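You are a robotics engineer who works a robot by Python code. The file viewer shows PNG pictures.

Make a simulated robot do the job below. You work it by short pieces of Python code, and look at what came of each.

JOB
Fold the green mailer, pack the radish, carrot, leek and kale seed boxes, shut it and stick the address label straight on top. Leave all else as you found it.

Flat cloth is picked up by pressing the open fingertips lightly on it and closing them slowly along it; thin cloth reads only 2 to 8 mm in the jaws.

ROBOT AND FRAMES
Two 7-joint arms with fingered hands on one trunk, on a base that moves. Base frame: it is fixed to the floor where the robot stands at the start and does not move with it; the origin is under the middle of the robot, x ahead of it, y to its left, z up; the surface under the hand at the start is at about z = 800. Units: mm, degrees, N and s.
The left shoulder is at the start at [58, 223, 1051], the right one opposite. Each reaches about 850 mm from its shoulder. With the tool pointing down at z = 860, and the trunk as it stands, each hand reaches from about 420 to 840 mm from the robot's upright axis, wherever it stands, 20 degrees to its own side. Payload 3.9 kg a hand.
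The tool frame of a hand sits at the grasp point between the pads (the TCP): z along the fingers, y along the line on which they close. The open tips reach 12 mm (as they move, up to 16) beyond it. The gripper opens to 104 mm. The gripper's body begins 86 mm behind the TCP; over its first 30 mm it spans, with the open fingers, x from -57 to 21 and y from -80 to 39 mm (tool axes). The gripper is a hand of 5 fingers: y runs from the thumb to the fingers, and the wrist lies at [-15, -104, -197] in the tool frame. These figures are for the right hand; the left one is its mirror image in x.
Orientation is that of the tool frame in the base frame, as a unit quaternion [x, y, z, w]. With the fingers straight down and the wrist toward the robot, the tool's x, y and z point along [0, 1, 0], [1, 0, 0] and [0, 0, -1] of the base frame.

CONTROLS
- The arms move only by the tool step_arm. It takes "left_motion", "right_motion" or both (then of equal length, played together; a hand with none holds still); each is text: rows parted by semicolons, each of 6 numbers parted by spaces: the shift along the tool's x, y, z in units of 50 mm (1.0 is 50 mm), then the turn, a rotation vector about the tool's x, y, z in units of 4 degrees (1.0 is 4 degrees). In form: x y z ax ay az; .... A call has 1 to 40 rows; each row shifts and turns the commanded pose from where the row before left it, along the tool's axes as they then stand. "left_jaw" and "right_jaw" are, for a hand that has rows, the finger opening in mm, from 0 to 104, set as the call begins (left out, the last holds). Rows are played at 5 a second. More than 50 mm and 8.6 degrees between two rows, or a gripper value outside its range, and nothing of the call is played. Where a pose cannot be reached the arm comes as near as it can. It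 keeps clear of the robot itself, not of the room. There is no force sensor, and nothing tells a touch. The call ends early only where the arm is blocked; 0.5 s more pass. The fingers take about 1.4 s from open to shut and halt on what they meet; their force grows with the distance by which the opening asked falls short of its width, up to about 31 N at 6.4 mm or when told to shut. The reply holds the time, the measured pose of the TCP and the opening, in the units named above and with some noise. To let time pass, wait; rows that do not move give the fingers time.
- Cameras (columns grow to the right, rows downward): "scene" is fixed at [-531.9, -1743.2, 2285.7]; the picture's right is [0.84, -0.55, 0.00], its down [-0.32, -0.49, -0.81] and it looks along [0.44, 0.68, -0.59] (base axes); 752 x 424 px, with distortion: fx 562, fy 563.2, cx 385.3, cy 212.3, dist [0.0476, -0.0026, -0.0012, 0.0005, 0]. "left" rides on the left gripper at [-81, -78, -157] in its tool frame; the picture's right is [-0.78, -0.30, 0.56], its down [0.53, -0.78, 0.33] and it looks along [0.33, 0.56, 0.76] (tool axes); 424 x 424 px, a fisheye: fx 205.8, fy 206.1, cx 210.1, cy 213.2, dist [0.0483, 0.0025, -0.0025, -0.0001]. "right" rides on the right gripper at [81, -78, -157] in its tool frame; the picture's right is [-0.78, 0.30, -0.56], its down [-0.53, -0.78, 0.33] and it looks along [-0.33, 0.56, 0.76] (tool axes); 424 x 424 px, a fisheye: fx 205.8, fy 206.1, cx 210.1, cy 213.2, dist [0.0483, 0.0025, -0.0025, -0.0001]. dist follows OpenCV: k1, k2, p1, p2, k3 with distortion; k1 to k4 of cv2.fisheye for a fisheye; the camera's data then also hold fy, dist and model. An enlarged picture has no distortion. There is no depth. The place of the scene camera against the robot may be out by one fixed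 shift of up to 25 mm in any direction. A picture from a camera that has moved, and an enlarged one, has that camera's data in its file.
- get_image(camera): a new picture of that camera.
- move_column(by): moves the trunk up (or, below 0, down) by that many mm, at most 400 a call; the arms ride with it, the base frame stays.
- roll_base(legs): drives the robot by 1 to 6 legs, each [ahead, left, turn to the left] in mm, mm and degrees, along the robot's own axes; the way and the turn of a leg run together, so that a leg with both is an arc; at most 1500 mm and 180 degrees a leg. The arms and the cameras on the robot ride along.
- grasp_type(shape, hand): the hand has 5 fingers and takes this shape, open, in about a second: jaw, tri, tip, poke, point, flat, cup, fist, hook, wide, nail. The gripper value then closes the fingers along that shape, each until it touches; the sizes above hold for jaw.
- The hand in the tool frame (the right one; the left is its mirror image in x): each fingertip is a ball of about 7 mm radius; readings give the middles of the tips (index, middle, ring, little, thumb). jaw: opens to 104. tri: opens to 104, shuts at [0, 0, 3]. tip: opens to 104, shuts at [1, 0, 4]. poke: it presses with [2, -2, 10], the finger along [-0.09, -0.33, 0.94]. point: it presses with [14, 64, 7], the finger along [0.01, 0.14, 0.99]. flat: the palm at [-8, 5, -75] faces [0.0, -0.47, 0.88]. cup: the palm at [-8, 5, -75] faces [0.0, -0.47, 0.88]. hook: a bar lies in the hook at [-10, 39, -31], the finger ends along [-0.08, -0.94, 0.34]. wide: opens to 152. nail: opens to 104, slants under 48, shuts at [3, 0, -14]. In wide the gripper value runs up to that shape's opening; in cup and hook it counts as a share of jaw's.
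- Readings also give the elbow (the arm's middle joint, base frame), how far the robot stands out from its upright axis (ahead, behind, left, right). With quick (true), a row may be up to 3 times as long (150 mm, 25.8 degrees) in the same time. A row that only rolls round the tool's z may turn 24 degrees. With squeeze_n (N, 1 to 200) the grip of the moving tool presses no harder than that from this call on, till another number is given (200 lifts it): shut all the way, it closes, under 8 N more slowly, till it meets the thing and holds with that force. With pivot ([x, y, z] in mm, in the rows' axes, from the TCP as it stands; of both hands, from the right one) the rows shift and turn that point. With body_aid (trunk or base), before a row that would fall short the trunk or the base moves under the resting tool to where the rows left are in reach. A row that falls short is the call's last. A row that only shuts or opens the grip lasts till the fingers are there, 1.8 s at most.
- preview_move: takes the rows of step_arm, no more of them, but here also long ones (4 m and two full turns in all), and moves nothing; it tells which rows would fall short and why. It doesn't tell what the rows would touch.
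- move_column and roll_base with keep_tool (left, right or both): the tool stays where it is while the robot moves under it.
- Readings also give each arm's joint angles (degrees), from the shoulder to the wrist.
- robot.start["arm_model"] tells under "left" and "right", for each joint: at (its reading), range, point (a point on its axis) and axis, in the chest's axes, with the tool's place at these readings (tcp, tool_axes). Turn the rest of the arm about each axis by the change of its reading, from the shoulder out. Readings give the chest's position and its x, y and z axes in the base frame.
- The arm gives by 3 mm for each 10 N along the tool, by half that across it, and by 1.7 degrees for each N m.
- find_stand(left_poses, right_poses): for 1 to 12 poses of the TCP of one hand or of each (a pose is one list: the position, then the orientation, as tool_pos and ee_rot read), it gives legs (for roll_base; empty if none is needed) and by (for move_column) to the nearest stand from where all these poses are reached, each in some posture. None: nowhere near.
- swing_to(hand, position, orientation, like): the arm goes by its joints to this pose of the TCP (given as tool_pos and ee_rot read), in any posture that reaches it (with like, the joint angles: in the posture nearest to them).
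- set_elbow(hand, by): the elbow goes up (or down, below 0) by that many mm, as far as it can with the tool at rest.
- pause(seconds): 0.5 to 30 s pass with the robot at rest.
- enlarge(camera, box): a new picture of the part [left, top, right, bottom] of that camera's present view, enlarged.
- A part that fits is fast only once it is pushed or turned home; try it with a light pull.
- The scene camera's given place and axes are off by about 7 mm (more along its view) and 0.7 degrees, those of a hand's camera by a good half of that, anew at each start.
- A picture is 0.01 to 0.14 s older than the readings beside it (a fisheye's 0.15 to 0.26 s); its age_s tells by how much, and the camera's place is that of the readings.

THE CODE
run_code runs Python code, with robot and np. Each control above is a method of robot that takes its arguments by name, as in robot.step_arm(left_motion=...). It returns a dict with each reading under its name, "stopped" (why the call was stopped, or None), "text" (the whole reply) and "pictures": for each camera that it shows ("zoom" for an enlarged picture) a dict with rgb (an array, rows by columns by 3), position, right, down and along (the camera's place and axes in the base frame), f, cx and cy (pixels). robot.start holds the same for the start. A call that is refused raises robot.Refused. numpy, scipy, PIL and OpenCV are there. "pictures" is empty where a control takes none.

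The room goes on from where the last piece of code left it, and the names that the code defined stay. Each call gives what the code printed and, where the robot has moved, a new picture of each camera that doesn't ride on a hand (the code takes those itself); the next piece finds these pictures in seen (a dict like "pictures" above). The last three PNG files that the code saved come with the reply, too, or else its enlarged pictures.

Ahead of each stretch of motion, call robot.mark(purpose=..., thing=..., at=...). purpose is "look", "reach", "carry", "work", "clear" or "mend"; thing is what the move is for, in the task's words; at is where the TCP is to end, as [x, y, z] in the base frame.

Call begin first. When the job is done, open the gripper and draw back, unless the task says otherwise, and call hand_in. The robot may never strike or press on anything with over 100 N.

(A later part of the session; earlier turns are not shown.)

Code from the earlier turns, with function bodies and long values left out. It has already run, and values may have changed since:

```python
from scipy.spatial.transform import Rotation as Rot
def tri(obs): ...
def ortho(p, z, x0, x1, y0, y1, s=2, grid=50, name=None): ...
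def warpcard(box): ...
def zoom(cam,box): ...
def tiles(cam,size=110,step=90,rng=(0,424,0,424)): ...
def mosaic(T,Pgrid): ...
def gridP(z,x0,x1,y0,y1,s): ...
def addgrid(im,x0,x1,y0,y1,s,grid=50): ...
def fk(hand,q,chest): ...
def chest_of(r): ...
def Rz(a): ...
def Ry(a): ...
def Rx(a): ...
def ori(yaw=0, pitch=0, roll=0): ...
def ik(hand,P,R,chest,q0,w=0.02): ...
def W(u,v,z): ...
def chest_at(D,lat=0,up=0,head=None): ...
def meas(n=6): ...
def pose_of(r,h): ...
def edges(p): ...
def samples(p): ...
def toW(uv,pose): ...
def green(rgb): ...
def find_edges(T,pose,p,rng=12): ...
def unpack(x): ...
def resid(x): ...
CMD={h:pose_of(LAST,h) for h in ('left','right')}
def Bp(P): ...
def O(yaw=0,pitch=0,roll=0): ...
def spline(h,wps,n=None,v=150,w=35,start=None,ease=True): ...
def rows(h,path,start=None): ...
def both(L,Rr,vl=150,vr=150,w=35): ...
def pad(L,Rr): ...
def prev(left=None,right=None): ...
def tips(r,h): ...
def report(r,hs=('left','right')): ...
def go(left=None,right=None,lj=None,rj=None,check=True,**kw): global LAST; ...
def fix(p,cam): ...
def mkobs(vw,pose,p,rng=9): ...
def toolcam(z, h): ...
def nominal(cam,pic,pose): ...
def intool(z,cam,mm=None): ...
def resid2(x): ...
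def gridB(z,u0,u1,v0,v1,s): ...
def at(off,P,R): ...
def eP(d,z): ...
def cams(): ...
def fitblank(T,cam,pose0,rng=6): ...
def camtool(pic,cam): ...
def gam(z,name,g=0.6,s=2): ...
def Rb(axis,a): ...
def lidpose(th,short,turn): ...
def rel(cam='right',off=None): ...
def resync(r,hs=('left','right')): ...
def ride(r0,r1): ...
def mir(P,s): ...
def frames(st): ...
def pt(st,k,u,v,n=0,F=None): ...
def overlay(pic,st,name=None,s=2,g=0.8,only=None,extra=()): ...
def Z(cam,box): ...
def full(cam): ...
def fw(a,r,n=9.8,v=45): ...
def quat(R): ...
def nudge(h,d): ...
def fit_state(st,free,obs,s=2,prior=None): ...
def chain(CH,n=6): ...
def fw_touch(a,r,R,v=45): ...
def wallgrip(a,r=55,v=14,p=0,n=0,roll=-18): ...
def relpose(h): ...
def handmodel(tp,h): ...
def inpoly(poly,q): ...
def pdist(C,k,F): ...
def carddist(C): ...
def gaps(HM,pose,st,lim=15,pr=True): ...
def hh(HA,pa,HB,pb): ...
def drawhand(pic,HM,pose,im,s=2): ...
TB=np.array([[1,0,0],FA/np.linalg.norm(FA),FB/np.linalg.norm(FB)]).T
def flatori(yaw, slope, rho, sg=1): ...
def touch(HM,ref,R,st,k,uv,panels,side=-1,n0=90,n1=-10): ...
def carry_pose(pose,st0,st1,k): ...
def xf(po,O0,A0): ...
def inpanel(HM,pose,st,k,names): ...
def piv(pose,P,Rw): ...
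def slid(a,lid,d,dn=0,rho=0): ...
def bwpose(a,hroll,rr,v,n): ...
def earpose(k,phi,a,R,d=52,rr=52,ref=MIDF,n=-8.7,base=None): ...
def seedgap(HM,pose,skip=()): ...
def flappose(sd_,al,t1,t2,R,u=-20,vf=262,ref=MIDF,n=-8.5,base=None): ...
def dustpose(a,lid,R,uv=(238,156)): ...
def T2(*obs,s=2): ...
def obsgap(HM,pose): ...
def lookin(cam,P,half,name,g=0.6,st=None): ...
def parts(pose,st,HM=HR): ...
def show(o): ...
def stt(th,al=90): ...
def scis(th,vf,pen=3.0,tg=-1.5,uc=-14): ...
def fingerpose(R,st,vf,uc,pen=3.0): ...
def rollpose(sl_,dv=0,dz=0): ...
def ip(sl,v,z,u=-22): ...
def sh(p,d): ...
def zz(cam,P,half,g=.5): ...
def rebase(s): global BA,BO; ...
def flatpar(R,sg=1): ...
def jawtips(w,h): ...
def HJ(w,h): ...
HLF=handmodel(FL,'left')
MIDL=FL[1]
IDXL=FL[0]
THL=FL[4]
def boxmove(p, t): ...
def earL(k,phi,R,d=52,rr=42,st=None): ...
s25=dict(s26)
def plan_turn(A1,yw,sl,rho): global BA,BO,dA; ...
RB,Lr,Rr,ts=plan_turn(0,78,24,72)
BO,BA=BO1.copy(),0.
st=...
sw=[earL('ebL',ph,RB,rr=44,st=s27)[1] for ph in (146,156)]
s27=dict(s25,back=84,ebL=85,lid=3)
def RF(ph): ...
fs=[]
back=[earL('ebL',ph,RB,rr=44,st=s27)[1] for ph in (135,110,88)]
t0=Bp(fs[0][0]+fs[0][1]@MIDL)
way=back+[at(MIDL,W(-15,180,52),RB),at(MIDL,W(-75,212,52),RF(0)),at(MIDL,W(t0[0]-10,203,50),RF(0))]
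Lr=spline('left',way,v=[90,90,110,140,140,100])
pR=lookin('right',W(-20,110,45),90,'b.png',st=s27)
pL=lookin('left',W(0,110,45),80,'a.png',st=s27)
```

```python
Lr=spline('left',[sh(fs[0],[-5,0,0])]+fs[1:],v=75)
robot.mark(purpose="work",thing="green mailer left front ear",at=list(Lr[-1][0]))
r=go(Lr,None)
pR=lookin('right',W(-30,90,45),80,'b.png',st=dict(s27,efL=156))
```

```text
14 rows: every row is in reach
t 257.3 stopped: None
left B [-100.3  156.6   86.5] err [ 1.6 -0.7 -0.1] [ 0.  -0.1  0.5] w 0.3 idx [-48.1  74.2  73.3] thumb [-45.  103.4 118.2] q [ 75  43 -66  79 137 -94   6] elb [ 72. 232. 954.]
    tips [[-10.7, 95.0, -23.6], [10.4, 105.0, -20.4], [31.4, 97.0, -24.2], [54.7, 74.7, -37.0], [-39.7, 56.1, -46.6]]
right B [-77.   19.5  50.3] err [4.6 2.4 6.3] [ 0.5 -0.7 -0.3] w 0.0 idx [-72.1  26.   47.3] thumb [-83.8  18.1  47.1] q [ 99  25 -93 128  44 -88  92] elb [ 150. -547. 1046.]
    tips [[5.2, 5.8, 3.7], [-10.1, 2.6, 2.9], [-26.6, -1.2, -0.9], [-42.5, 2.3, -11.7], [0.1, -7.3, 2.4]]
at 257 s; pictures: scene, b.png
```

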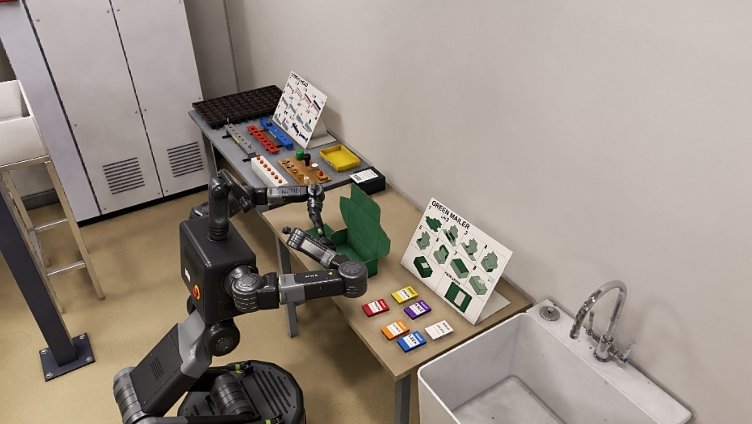

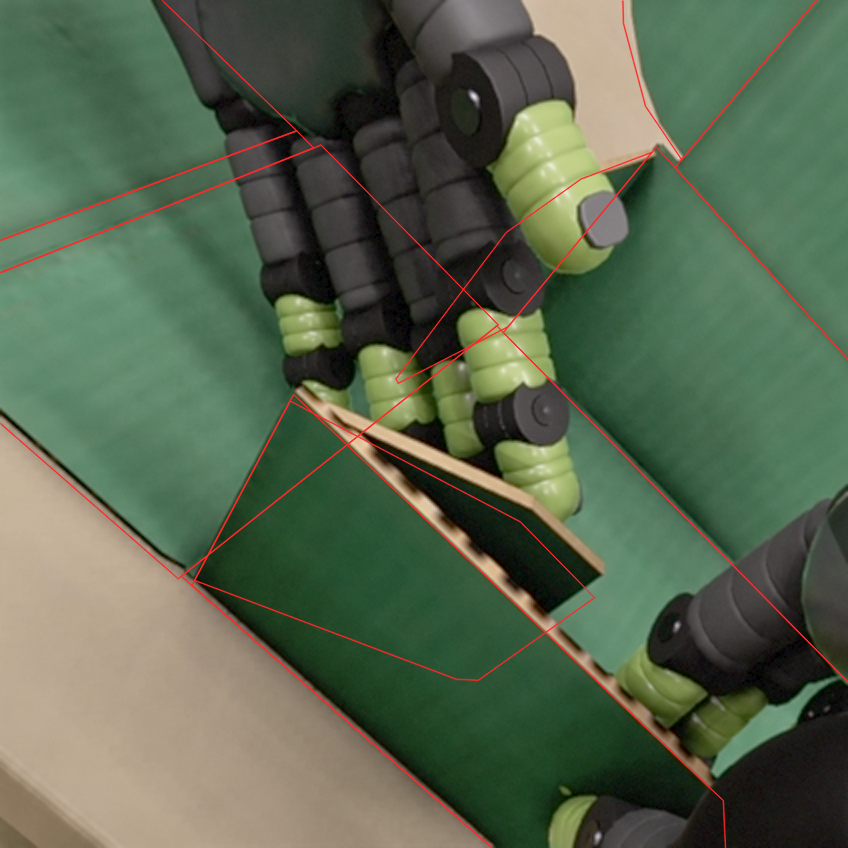

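```python
s28=dict(s27,ebL=84,efL=80)
def stL(al,th): return dict(s28,outL=al,topL=th/2,inL=th/2,ebL=max(84,min(al,90)),efL=max(80,min(al,90)))
def fpL(al,th,sl,u=-25,vf=256,yaw=88,rho=0,ref=None):
    st=stL(al,th); R=flatori(yaw,sl,rho,-1); return st,touch(HLF,MIDL if ref is None else ref,R,st,'inL',(u,vf),['inL'],side=-1,n0=50)
def ipL(sl,v,z,u=-22): return at(IDXL,W(u,v,z),flatori(90,sl,-90,-1))
def chain(pr_=False):
    C=[]
    for al,th,sl in ((10,8,10),(18,16,8),(35,27,8),(52,36,12),(70,41,18),(88,45,26),(90,70,38),(90,95,50),(90,115,62),(90,132,70)):
        st,p=fpL(al,th,sl); C.append((st,p))
    for th,sl,rho,vf in ((135,68,-30,249),(138,66,-60,246),(141,66,-90,244),(155,88,-90,245),(162,105,-90,245),(165,113,-90,246)):
        st,p=fpL(90,th,sl,u=-24,vf=vf,yaw=90,rho=rho,ref=IDXL); C.append((st,p))
    if pr_:
        for st,p in C: print(st['outL'],st['topL']*2,'idx',Bp(p[0]+p[1]@IDXL).round(),'th',Bp(p[0]+p[1]@THL).round(),hh(HJ(0,'right'),hold(),HLF,p)); gaps(HLF,p,st,9)
    return C
def hold(v=-40,z=6): return (W(-8,v,z),O(70,12))
C=chain(True)
keep=(BO.copy(),BA)
for A in (BA,-8):
    BA=A; C=chain(); Lp=[at(MIDL,W(-30,200,70),flatori(90,20,50,-1)),at(MIDL,W(-32,310,12),flatori(85,12,0,-1))]+[p for s_,p in C]+[ipL(113,112,54),ipL(112,106,25)]
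    print(A); prev(Lp,[(W(-80,15,120),O(14,5)),hold(z=110),hold()])
BO,BA=keep
```

```text
10 8.0 idx [-49. 268.  22.] th [-80. 310.  35.] (257, 'middle1', 'middle3')
    inL -0 middle2[-27, 290, -9]
18 16.0 idx [-49. 261.  48.] th [-80. 303.  61.] (249, 'middle1', 'middle3')
    inL -0 middle3[-25, 256, -9]
35 27.0 idx [-49. 234.  91.] th [-80. 275. 103.] (225, 'index1', 'middle3')
    inL -0 middle3[-25, 256, -9]
52 36.0 idx [-49. 195. 120.] th [-80. 235. 135.] (190, 'index1', 'middle3')
    inL -0 middle3[-25, 256, -8]
70 41.0 idx [-49. 150. 134.] th [-80. 189. 154.] (150, 'index1', 'middle3')
    inL -0 middle3[-25, 256, -9]
88 45.0 idx [-49. 105. 133.] th [-79. 141. 158.] (107, 'index1', 'middle3')
    inL -0 middle3[-25, 256, -8]
90 70.0 idx [-49.  84. 119.] th [-79. 114. 151.] (82, 'index1', 'middle3')
    inL -0 middle3[-25, 256, -8]
90 95.0 idx [-49.  75. 100.] th [-79.  97. 138.] (70, 'index1', 'middle3')
    inL -0 middle3[-25, 256, -8]
90 115.0 idx [-49.  74.  84.] th [-79.  88. 126.] (70, 'index1', 'middle3')
    inL -0 middle3[-25, 256, -8]
90 132.0 idx [-49.  78.  71.] th [-78.  86. 114.] (75, 'index1', 'middle3')
    inL -0 middle3[-25, 256, -8]
90 135.0 idx [-24.  76.  62.] th [-52. 101. 100.] (59, 'middle1', 'ring3')
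    topL 8 thumb3[-52, 222, -9], inL -0 index3[-24, 249, -9]
90 138.0 idx [-24.  79.  62.] th [-44. 117.  94.] (49, 'index1', 'ring3')
    efL 2 thumb3[-165, 157, -2], outL 1 thumb3[-44, 210, 1], topL -0 thumb3[-44, 205, -10], inL -0 index3[-24, 246, -8]
90 141.0 idx [-24.  82.  62.] th [-30. 126.  90.] (43, 'index1', 'little3')
    efL 5 thumb3[-161, 170, -11], outL 1 thumb3[-30, 207, -8], topL 1 thumb3[-30, 195, -10], inL -0 index3[-24, 244, -8]
90 155.0 idx [-24.  88.  54.] th [-30. 118.  97.] (25, 'index1', 'little3')
    efL 7 thumb3[-167, 171, -3], outL 4 thumb3[-30, 213, 0], topL 4 thumb3[-30, 203, -13], inL -0 index3[-24, 245, -8]
90 162.0 idx [-24.  92.  51.] th [-30. 108. 101.] (25, 'index1', 'little3')
    topL 7 thumb3[-30, 213, -16], inL -0 index3[-24, 245, -9]
90 165.0 idx [-24.  93.  48.] th [-30. 103. 100.] (23, 'index1', 'little1')
    topL 9 thumb3[-30, 218, -15], inL -0 index3[-24, 246, -8]
0.8862113469958365
20 rows: every row is in reach
-8
20 rows: every row is in reach
at 257 s; pictures: scene
```

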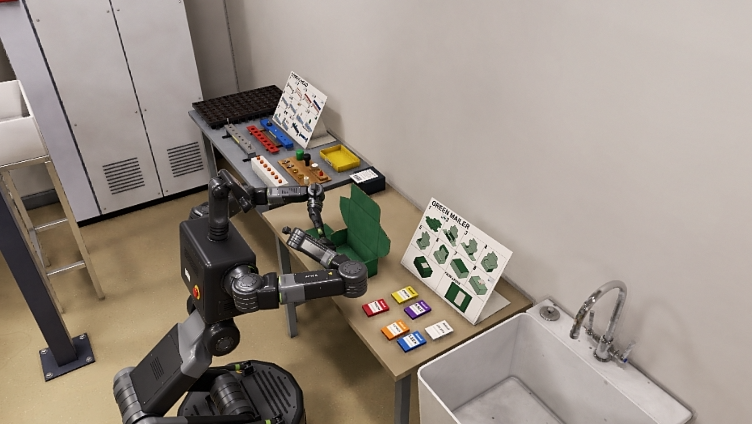

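```python
stT=dict(s28,tilt=17)
for yw,sl in ((85,12),(70,18),(60,18),(55,20),(60,22),(70,24)):
    R=flatori(yw,sl,0,-1); f=R@TB[:,1]; f=f*[1,1,0]/np.hypot(*f[:2])
    und=at(MIDL,W(-32,258,11),R); pre=(und[0]-f*50,R)
    print(yw,sl,obsgap(HLF,pre),obsgap(HLF,und)); gaps(HLF,pre,stT,16); gaps(HLF,und,stT,16)
for st,p in chain()[:5]: print(obsgap(HLF,p))
```

```text
85 12 (-17, 'block', 'wristjoint') (8, 'block', 'wristjoint')
    table 0 ring3
    inL 2 middle2[-37, 290, -12], table 0 ring3
70 18 (61, 'block', 'wristjoint') (70, 'block', 'wristjoint')
    table 1 ring3
    inL -0 middle1[-49, 294, -8], table 1 ring3
60 18 (72, 'greytable', 'wrist') (93, 'greytable', 'wristjoint')
    table 1 ring3
    inL 0 middle1[-54, 291, -10], table 1 ring3
55 20 (89, 'greytable', 'wrist') (109, 'greytable', 'wristjoint')
    table 2 ring3
    inL -0 middle1[-57, 288, -10], table 2 ring3
60 22 (86, 'greytable', 'wrist') (111, 'greytable', 'wristjoint')
    table 2 ring3
    inL -2 middle1[-54, 289, -7], table 2 ring3
70 24 (75, 'block', 'wristjoint') (88, 'block', 'wristjoint')
    table 3 ring3
    inL -5 middle1[-49, 292, -5], table 3 ring3
(4, 'block', 'wristjoint')
(18, 'block', 'wristjoint')
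(68, 'block', 'wristjoint')
(133, 'block', 'wristjoint')
(201, 'block', 'wristjoint')
at 257 s; pictures: none, as the robot has not moved
```

```python
RU=flatori(66,15,0,-1); f=RU@TB[:,1]; fU=f*[1,1,0]/np.hypot(*f[:2])
und=at(MIDL,W(-36,260,13),RU); pre=(und[0]-fU*48+[0,0,2],RU)
back=[earL('efL',ph,RF(ph),rr=44,st=s27)[1] for ph in (128,100)]
way=back+[at(MIDL,W(-32,175,66),flatori(82,22,62,-1)),at(MIDL,W(-42,255,78),flatori(73,19,28,-1)),at(MIDL,W(-56,312,50),flatori(67,16,6,-1)),pre]
Lr=spline('left',way,v=[90,90,140,150,140,90],w=36); n=len(Lr)
pr=sh(CMD['right'],[0,0,7]); TL=19
ax=Rz(BA)@[0,1,0]
def tiltp(a): return piv(pr,W(78,0,0),Rot.from_rotvec(ax*np.radians(a)).as_matrix())
k=8; an=[0]*(n-k)+[TL*(lambda s:s*s*(3-2*s))((i+1)/k) for i in range(k)]
Rr=[CMD['right']]*(n-k-2)+[sh(CMD['right'],[0,0,3]),pr]+[tiltp(a) for a in an[n-k:]]
for i in range(3,n): gaps(HLF,Lr[i],dict(s28,tilt=an[i]),14)
print(min(obsgap(HLF,p) for p in Lr)); gaps(HLF,und,dict(s28,tilt=TL),16)
prev(Lr,Rr)
```

```text
efL -5 middle3[-125, 170, -4]
    
    
    
    
    
    
    
    
    
    
    
    table 8 ring3
    table 5 ring3
(57, 'greytable', 'wrist')
    inL 6 middle1[-55, 295, -15], table 3 ring3
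17 rows: every row is in reach
at 257 s; pictures: scene
```

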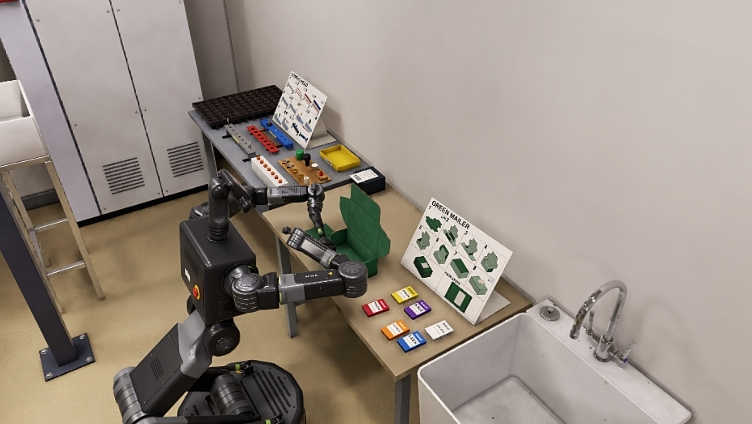

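```python
robot.mark(purpose="reach",thing="green mailer left side flap",at=list(Lr[-1][0]))
r=go(Lr,Rr)
stT=dict(s28,tilt=TL)
pL=lookin('left',W(-20,220,30),110,'a.png',st=stT)
pR=lookin('right',W(-20,170,45),90,'b.png',st=stT)
pS=Z('scene',[275,175,415,295]); overlay(pS,stT,'c.png',g=.7)
```

```text
17 rows: every row is in reach
t 261.2 stopped: None
left B [-108.7  388.9  -24.3] err [-3.1 -0.1  0.3] [0.1 0.1 0.7] w 0.3 idx [-82.1 303.1  21.8] thumb [-126.2  332.1   33.7] q [ 48  92 -60 104 140 -48 -82] elb [-147.  344. 1052.]
    tips [[-11.7, 97.1, -25.0], [10.4, 105.0, -20.4], [31.4, 97.0, -24.2], [54.7, 74.7, -37.0], [-39.7, 56.1, -46.6]]
right B [-54.2  18.  100.4] err [2.  0.8 0.2] [ 0.2 -0.2 -0.5] w 0.0 idx [-51.9  24.3  95. ] thumb [-62.5  16.3  99.8] q [104  24 -83 109  75 -85  73] elb [ 152. -545. 1079.]
    tips [[5.3, 4.7, 4.9], [-10.1, 2.6, 2.9], [-26.5, -0.2, -0.4], [-42.5, 2.3, -11.7], [0.0, -8.1, 2.5]]
at 261 s; pictures: scene, a.png, b.png, c.png
```

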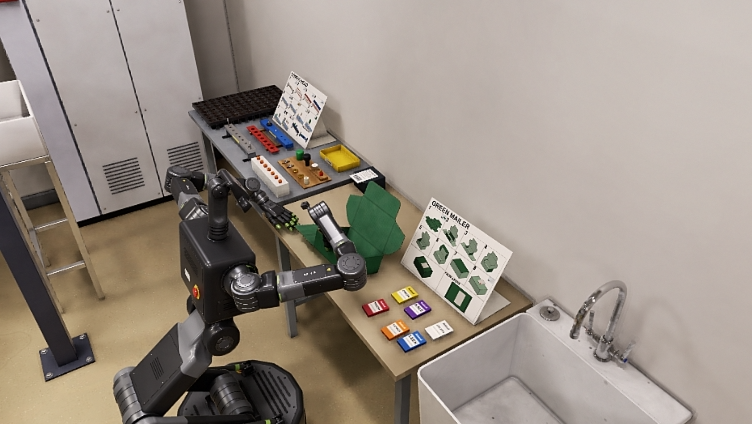

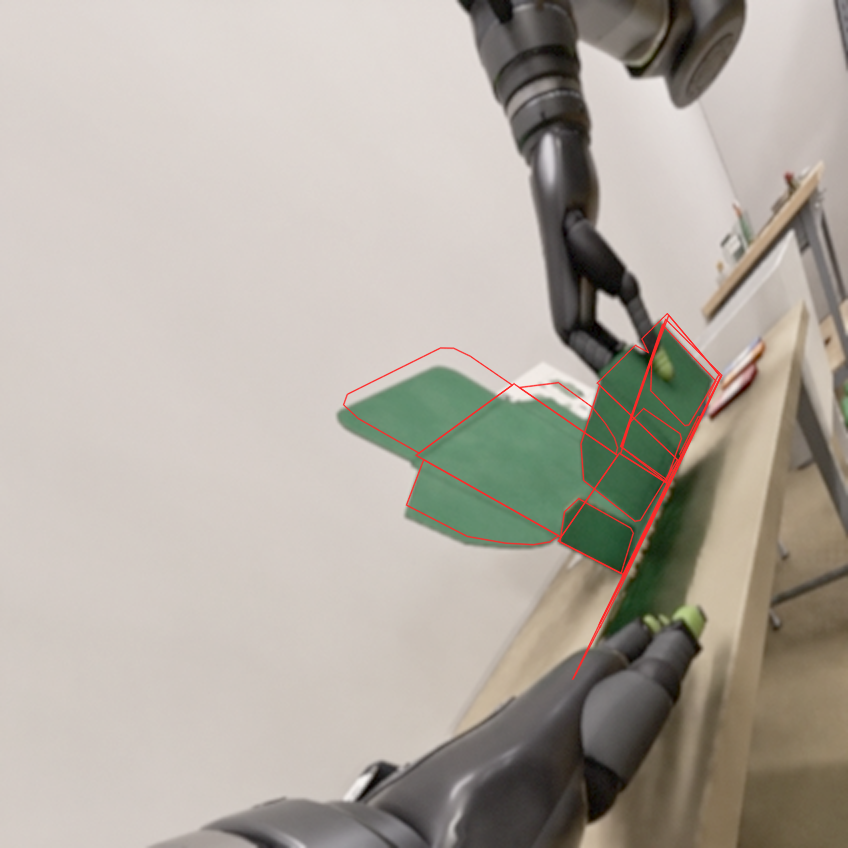

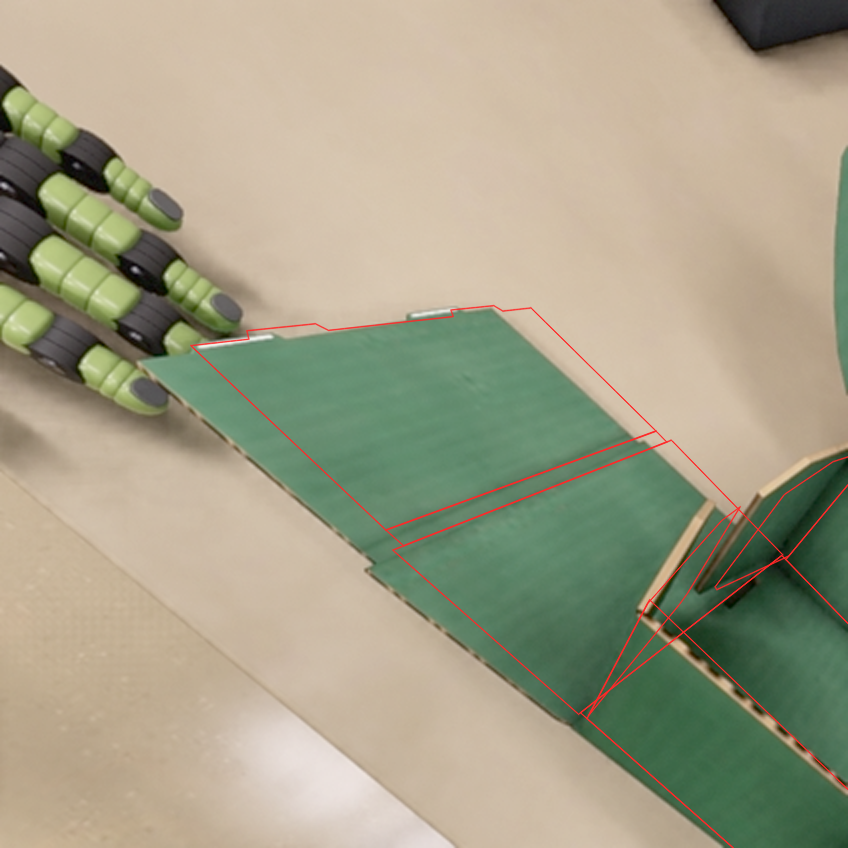

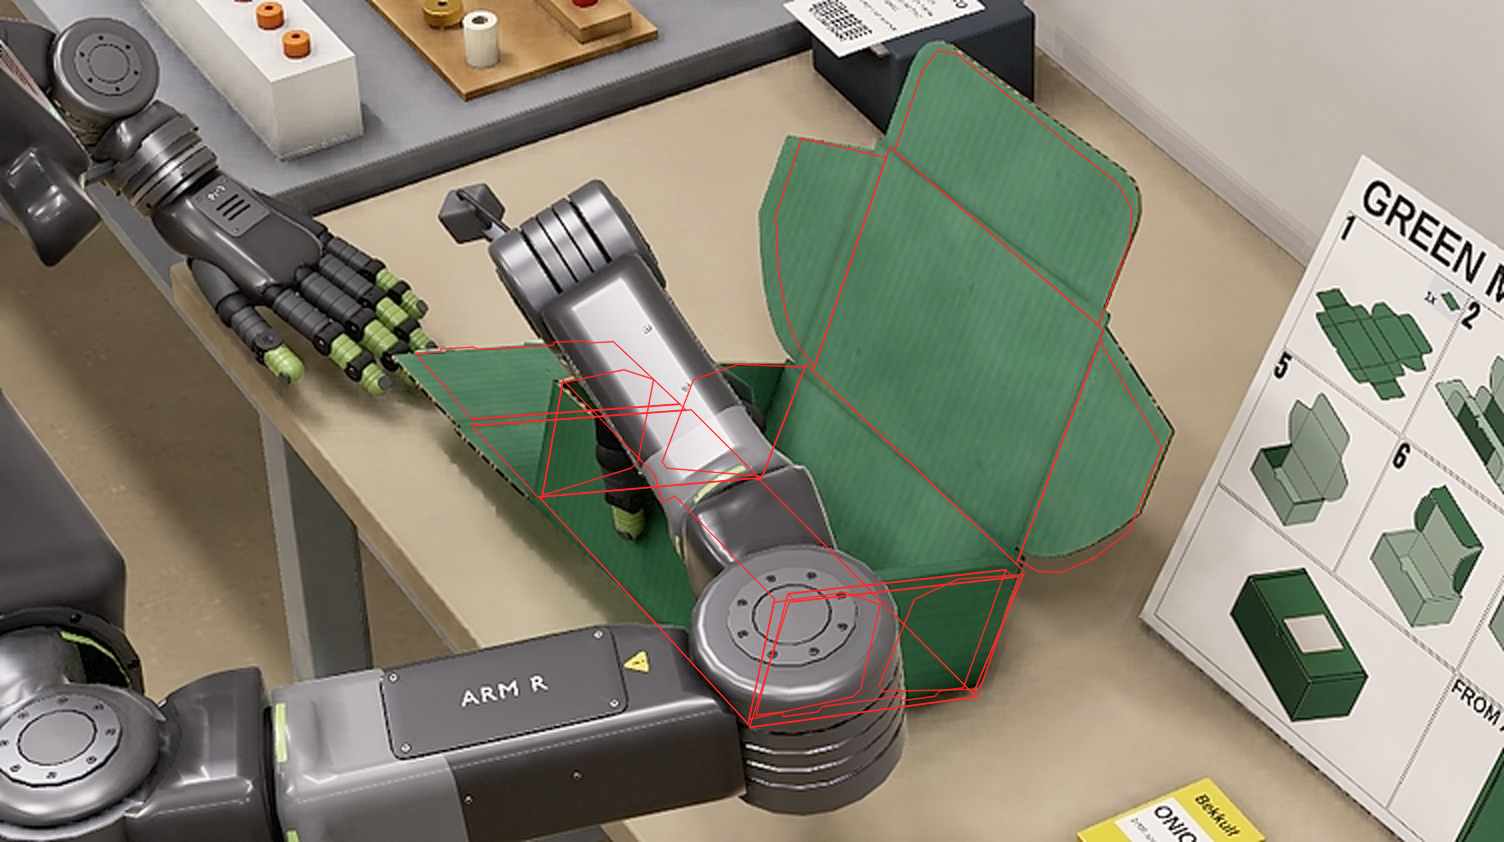

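```python
obs=[(pR,'inL',(-71,285.2),(138,362),0),(pR,'inL',(71,285.2),(492,309),0),(pR,'outL',(-78,199.7),(366,570),0),(pR,'front',(-158,115.6),(640,610),0),(pR,'base',(-77,118.7),(568,722),0),
(pS,'inL',(-71,285.2),(393,354),0),(pS,'base',(-77,-118.7),(750,726),0),(pS,'base',(77,-118.7),(980,692),0),(pS,'lid',(158,-107.7),(1018,562),0),(pS,'lid',(158,107.7),(800,364),0),(pR,'efL',(-140,187.5),(709,502),0),(pR,'ebL',(140,187.5),(760,495),0)]
stT=fit_state(stT,['du','dv','yaw','tilt','outL','efL','ebL','back'],obs)
und=at(MIDL,W(-47,255,13),RU); gaps(HLF,und,stT,16)
p_now=CMD['left']
for t in (.3,.6): gaps(HLF,(p_now[0]*(1-t)+und[0]*t,RU),stT,16)
print(obsgap(HLF,und))
```

```text
{'du': -3.1, 'dv': 1.4, 'yaw': 2.6, 'tilt': 20.0, 'outL': 0.5, 'efL': 75.8, 'ebL': 82.4, 'back': 83.7} res [-0.1 -1.1  2.8  0.7 -0.7 -0.7 -1.3  0.8 -0.1  2.6  0.7  2.1  3.9 -1.8
 -3.3 -1.3 -2.1 -3.3 -1.5  3.3 -0.   0.   1.5 -1.4]
    inL 7 middle1[-49, 291, -17], table 3 ring3
    table 4 ring3
    inL 13 middle2[-44, 296, -22], table 4 ring3
(78, 'greytable', 'wristjoint')
at 261 s; pictures: none, as the robot has not moved
```

```python
HS_R=HJ(0,'right'); C=chain(); LP=[p for s_,p in C[-6:]]+[ipL(113,112,54),ipL(112,106,28)]
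F28=frames(s28); res=[]
for u in (-10,10,25):
  for v in (-60,-45,-30,-15):
    for yw in (20,35,50,70,90):
      for pi in (0,8,16):
        p=(W(u,v,12),O(yw,pi)); Cc=HS_R[0]@p[1].T+p[0]
        gw=min((pdist(Cc,k,F28)[0]-HS_R[1]).min() for k in ('front','back','lid','inR','topR','outR','dustR'))
        gh=min(hh(HS_R,p,HLF,q)[0] for q in LP)
        res.append((round(min(gw,gh*0.6),1),u,v,yw,pi,round(gw),gh))
for x in sorted(res,reverse=True)[:14]: print(x)
```

```text
(15.0, 10, -30, 50, 8, 18, 25)
(14.4, 10, -30, 70, 8, 15, 24)
(np.float64(13.6), 10, -45, 70, 0, 14, 30)
(13.2, -10, -60, 50, 0, 16, 22)
(np.float64(12.6), 10, -45, 50, 8, 13, 31)
(np.float64(12.6), -10, -45, 50, 8, 13, 25)
(12.0, 10, -30, 70, 0, 14, 20)
(np.float64(11.8), 10, -45, 70, 8, 12, 35)
(np.float64(11.8), -10, -45, 70, 8, 12, 22)
(np.float64(11.4), 10, -15, 50, 16, 11, 20)
(np.float64(11.0), -10, -45, 90, 8, 11, 19)
(10.8, -10, -45, 35, 8, 16, 18)
(np.float64(10.2), 25, -15, 35, 16, 10, 18)
(10.2, -10, -45, 70, 0, 23, 17)
at 261 s; pictures: none, as the robot has not moved
```

```python
def hold(z=6): return (W(-5,-42,z),O(55,5))
Lr=spline('left',[und],n=5)
an=[TL]*3+[TL*(1-(lambda s:s*s*(3-2*s))((i+1)/7)) for i in range(7)]
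Rr=[tiltp(a) for a in an]+[sh(pr,[0,0,-3])]
robot.mark(purpose="reach",thing="green mailer left side flap",at=list(und[0]))
r=go(Lr,Rr)
st=dict(stT,tilt=0,outL=7,topL=3,inL=3)
pR=lookin('right',W(-20,170,45),100,'b.png',st=st)
pS=Z('scene',[275,175,415,295]); overlay(pS,st,'c.png',g=.7)
```

```text
11 rows: every row is in reach
t 263.7 stopped: None
left B [-99.1 339.3 -26.7] err [-2.  -0.8 -0.1] [0.1 0.3 0.6] w 0.3 idx [-72.6 253.5  19.4] thumb [-116.6  282.6   31.4] q [ 49  88 -58 109 131 -43 -70] elb [-133.  346. 1036.]
    tips [[-11.7, 97.1, -25.0], [11.1, 106.1, -18.1], [31.4, 97.0, -24.2], [54.7, 74.7, -37.0], [-39.7, 56.1, -46.6]]
right B [-79.5  18.1  50.1] err [2.  0.9 2.1] [ 0.6 -0.5 -0.5] w 0.0 idx [-75.1  26.6  46.8] thumb [-87.1  16.4  46.8] q [100  25 -94 128  45 -87  92] elb [ 148. -549. 1055.]
    tips [[7.3, 5.7, 4.0], [-8.9, 1.7, 3.4], [-26.5, -0.2, -0.4], [-42.5, 2.3, -11.7], [0.0, -8.1, 2.5]]
at 264 s; pictures: scene, b.png, c.png
```

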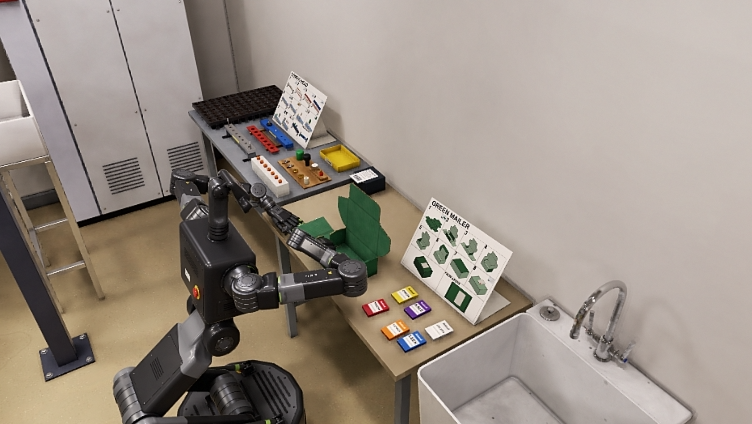

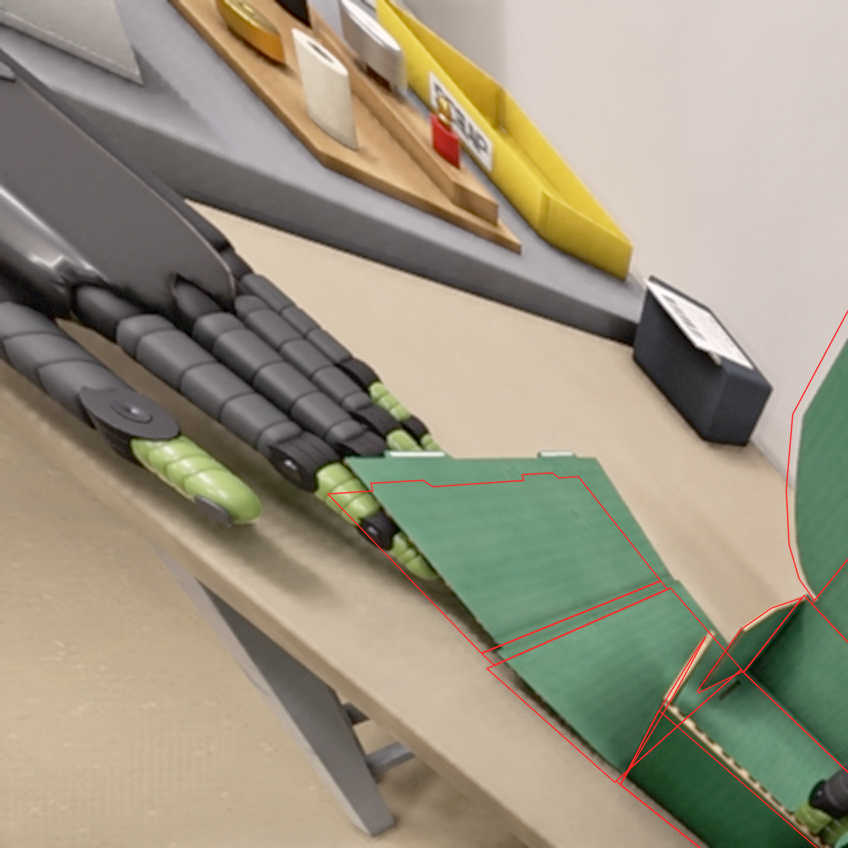

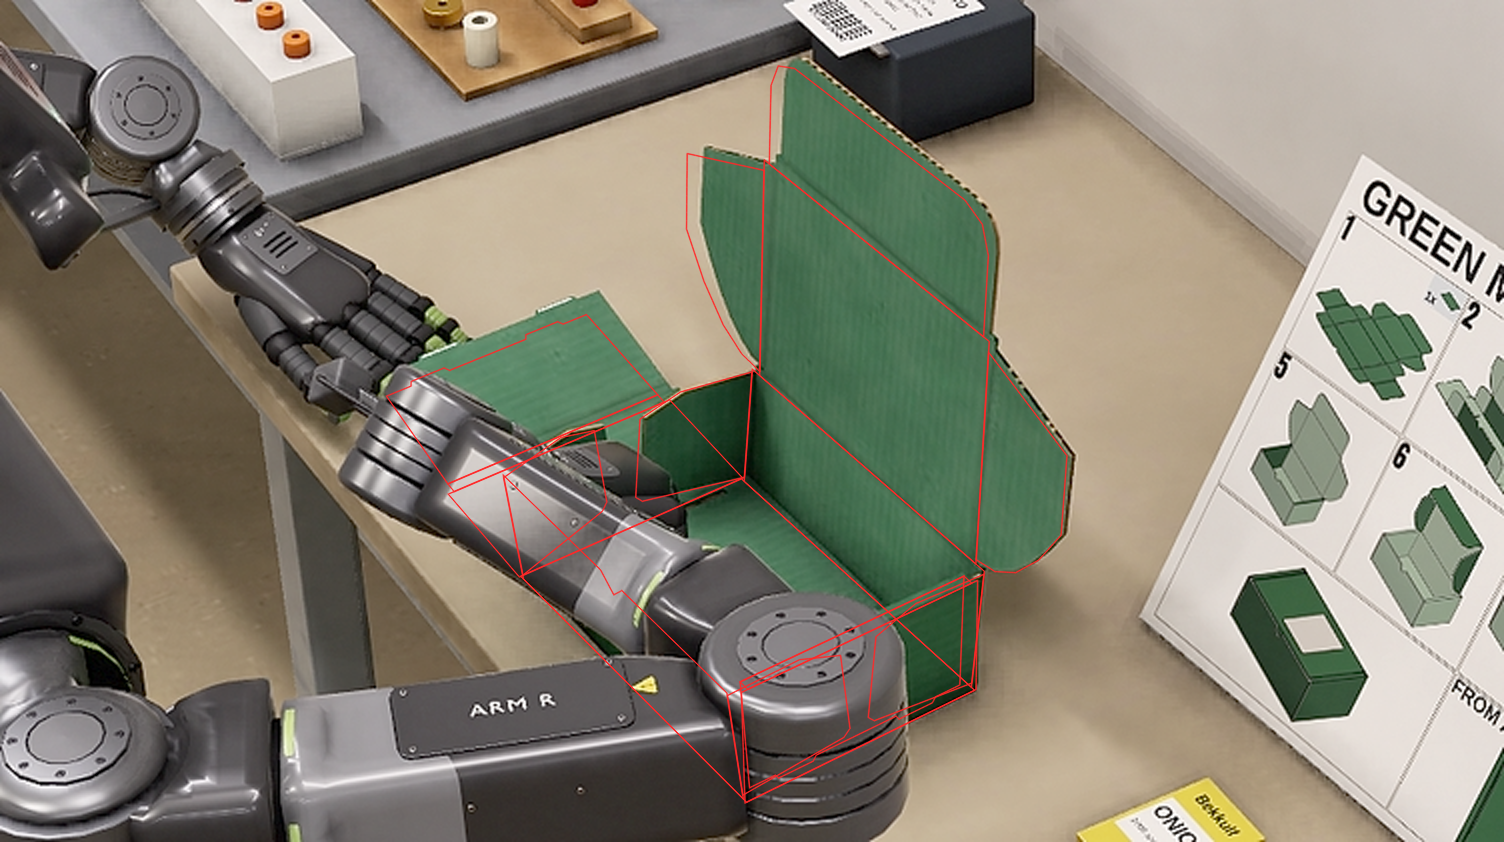

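```python
obs=[(pR,'inL',(-71,285.2),(345,459),0),(pR,'inL',(71,285.2),(596,458),0),(pR,'outL',(-78,199.7),(495,655),0),(pR,'front',(-158,115.6),(668,703),0),(pR,'base',(-77,118.7),(622,772),0),(pR,'outL',(78,199.7),(678,581),0),
(pS,'inL',(71,285.2),(598,291),0),(pS,'base',(77,-118.7),(976,690),0),(pS,'lid',(158,-107.7),(980,567),0),(pS,'lid',(158,107.7),(760,368),0),(pR,'lid',(158,107.7),(818,598),0)]
s29=fit_state(st,['du','dv','yaw','outL','topL','inL'],obs); rebase(s29)
pr=CMD['right']
up=(W(-70,8,108),O(20,5))
Rr=[pr]*2+spline('right',[sh(pr,[0,0,42]),up],v=110)
robot.mark(purpose="reach",thing="green mailer base",at=list(hold()[0]))
r=go(None,Rr,rj=20,squeeze_n=200)
Rr=spline('right',[(W(-22,-28,88),O(45,5)),hold(40),hold(5)],v=[110,110,50])
for p in Rr[:-2]: gaps(HJ(8,'right'),p,s29,10)
r=go(None,Rr,rj=0)
pR=lookin('right',W(0,150,45),100,'b.png',st=s29)
```

```text
{'du': 0.6, 'dv': 2.3, 'yaw': 1.9, 'outL': 10.7, 'topL': -10.0, 'inL': 21.8} res [-0.5  0.4  0.4 -0.8  1.   0.1 -2.3 -0.9 -1.6  0.8  0.1  0.3  0.4  1.
  0.9 -0.9 -0.4 -2.7  4.   2.6 -3.2  3.1]
BO [ 298.1 -217.8  799.4] BA 2.81
6 rows: every row is in reach
t 266.5 stopped: None
left B [-88.1 340.1 -26.7] err [-1.9 -0.9 -0.1] [-0.   0.2  0.6] w 0.3 idx [-64.9 254.1  19. ] thumb [-107.6  284.1   31.5] q [ 49  88 -58 109 131 -43 -70] elb [-133.  346. 1036.]
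    tips [[-11.8, 96.3, -24.6], [11.6, 106.9, -19.9], [31.4, 97.0, -24.2], [54.7, 74.7, -37.0], [-39.7, 56.1, -46.6]]
right B [-68.8  10.  108.6] err [1.2 2.  0.6] [ 0.1 -0.3 -0.6] w 19.1 idx [-54.3  21.1 106.3] thumb [-85.2   4.5 105.1] q [106  30 -87 126  57 -81  77] elb [ 134. -574. 1085.]
    tips [[5.6, 17.1, 3.9], [-11.3, 17.2, 4.7], [-27.9, 17.0, 0.9], [-42.9, 19.2, -12.3], [0.2, -17.5, 1.9]]
    
    
    
    
    
    
    
    
    base 4 thumb3[-12, -52, 14], table 7 thumb3
    base -5 thumb3[-12, -52, 5], table -2 thumb3
12 rows: every row is in reach
t 269.6 stopped: None
left B [-88.8 340.3 -26.8] err [-2.6 -0.7 -0.2] [0.2 0.3 0.7] w 0.3 idx [-65.4 254.2  18.6] thumb [-108.1  284.1   31.2] q [ 49  88 -58 109 131 -43 -70] elb [-133.  346. 1036.]
    tips [[-11.8, 96.3, -24.6], [10.3, 104.9, -17.6], [31.4, 97.0, -24.2], [54.7, 74.7, -37.0], [-39.7, 56.1, -46.6]]
right B [ -1.4 -38.5  14.6] err [3.6 3.5 9.6] [ 0.8 -0.9 -0.8] w 0.2 idx [ -5.9 -32.5  11.2] thumb [  2.6 -36.9  14.2] q [ 93  43 -91 107  76 -43  11] elb [  95. -634. 1025.]
    tips [[7.2, 1.9, 3.6], [-10.3, 5.9, 2.6], [-27.6, 2.9, 0.2], [-42.8, 4.6, -12.1], [-2.3, 3.6, 0.8]]
at 270 s; pictures: scene, b.png
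```

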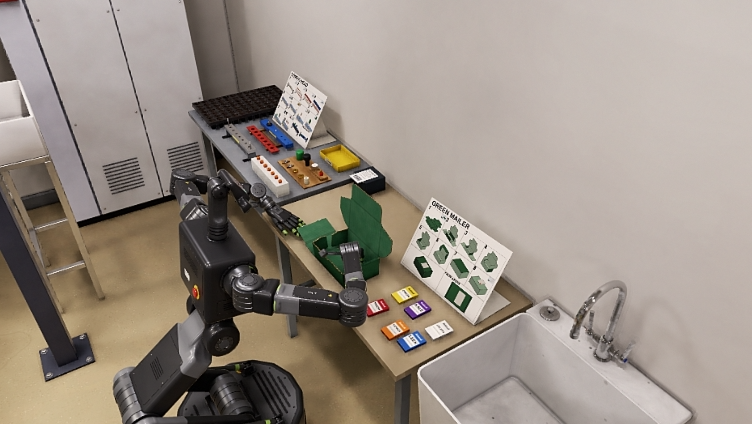

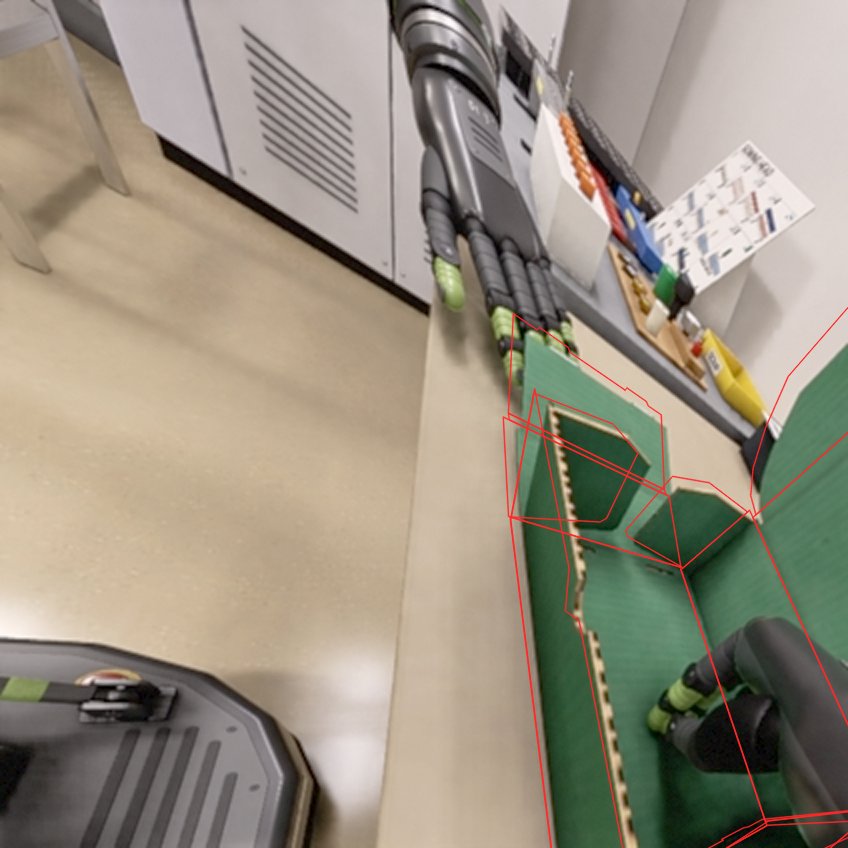

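```python
pS=Z('scene',[275,175,415,295])
obs=[(pR,'inL',(-71,285.2),(527,335),0),(pR,'inL',(71,285.2),(665,428),0),(pR,'outL',(-78,199.7),(516,428),0),(pR,'front',(-158,115.6),(553,408),0),(pR,'base',(-77,118.7),(524,517),0),(pR,'lid',(158,107.7),(761,522),0),(pR,'efL',(-140,187.5),(648,463),0),(pR,'ebL',(140,187.5),(677,488),0),(pR,'front',(-147,0),(579,622),0),(pR,'base',(40.7,111.6),(659,571),1.3)]
s29=fit_state(dict(s29,topL=4,inL=4),['du','dv','yaw','outL','efL','ebL'],obs)
overlay(pS,s29,'c.png',g=.7); overlay(pR,s29,'b.png',g=.7)
```

```text
{'du': 5.7, 'dv': -4.0, 'yaw': -1.1, 'outL': 9.2, 'efL': 76.0, 'ebL': 84.0} res [-1.7 -0.3  0.4  0.1  0.5 -0.  -0.9 -4.7 -1.1  4.9 -0.6  3.   0.7 -0.4
  4.6 -1.2  0.6 -1.7  1.9 -1.6]
at 270 s; pictures: c.png, b.png
```

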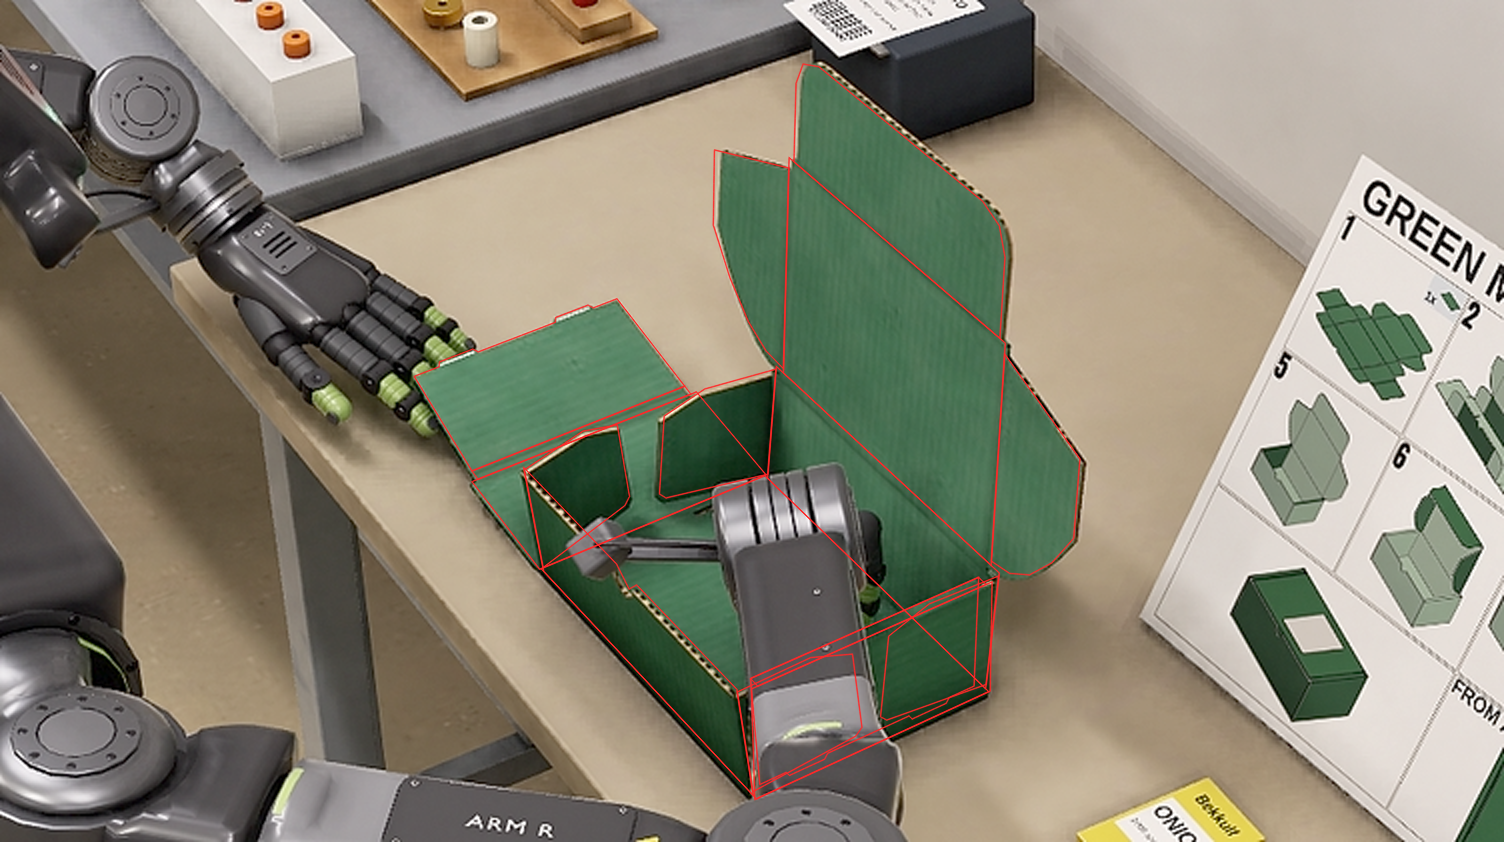

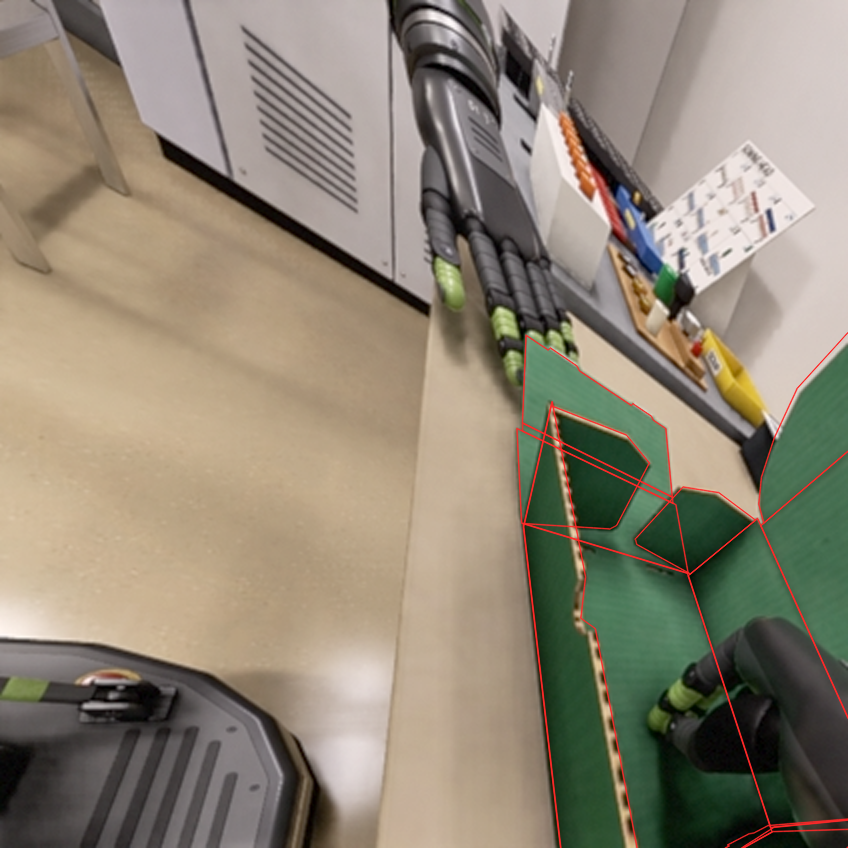

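```python
rebase(s29); s28=dict(s29)
print(Bp(CMD['left'][0]+CMD['left'][1]@MIDL))
K1=[fpL(18,16,12,u=-44,yaw=70),fpL(35,27,11,u=-36,yaw=76),fpL(52,36,13,u=-29,yaw=82)]
for st,p in K1: print(obsgap(HLF,p)); gaps(HLF,p,st,9)
Lr=spline('left',[p for s_,p in K1],v=70)
robot.mark(purpose="work",thing="green mailer left side wall",at=list(Lr[-1][0]))
r=go(Lr,None); st=K1[-1][0]
pR=lookin('right',W(0,130,55),70,'b.png',st=st)
pS=Z('scene',[275,175,415,295]); overlay(pS,st,'c.png',g=.7)
```

```text
BO [ 304.  -221.6  799.4] BA 1.76
[-49.54514603 257.29469013  13.        ]
(89, 'block', 'wristjoint')
    inL -0 middle3[-44, 256, -9]
(103, 'block', 'wristjoint')
    inL -0 middle3[-36, 256, -9]
(143, 'block', 'wristjoint')
    inL -0 middle3[-29, 256, -8]
12 rows: every row is in reach
t 272.4 stopped: None
left B [-54.9 276.5  79.3] err [-1.4  1.   1. ] [ 0.1 -0.   0.6] w 0.3 idx [-53.7 189.  128. ] thumb [-87.9 228.9 138.8] q [ 70  71 -55 102 125 -68 -58] elb [-47. 322. 997.]
    tips [[-11.8, 96.3, -24.6], [11.1, 107.3, -20.9], [31.4, 97.0, -24.2], [54.7, 74.7, -37.0], [-39.7, 56.1, -46.6]]
right B [ -6.4 -34.6  14.6] err [3.6 3.6 9.6] [ 0.8 -0.9 -0.8] w 0.2 idx [-11.  -28.6  11.2] thumb [ -2.4 -32.9  14.2] q [ 93  43 -91 107  76 -44  11] elb [  94. -635. 1021.]
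    tips [[7.2, 1.9, 3.6], [-10.3, 5.9, 2.6], [-27.6, 2.9, 0.2], [-42.8, 4.6, -12.1], [-2.3, 3.6, 0.8]]
at 272 s; pictures: scene, b.png, c.png
```

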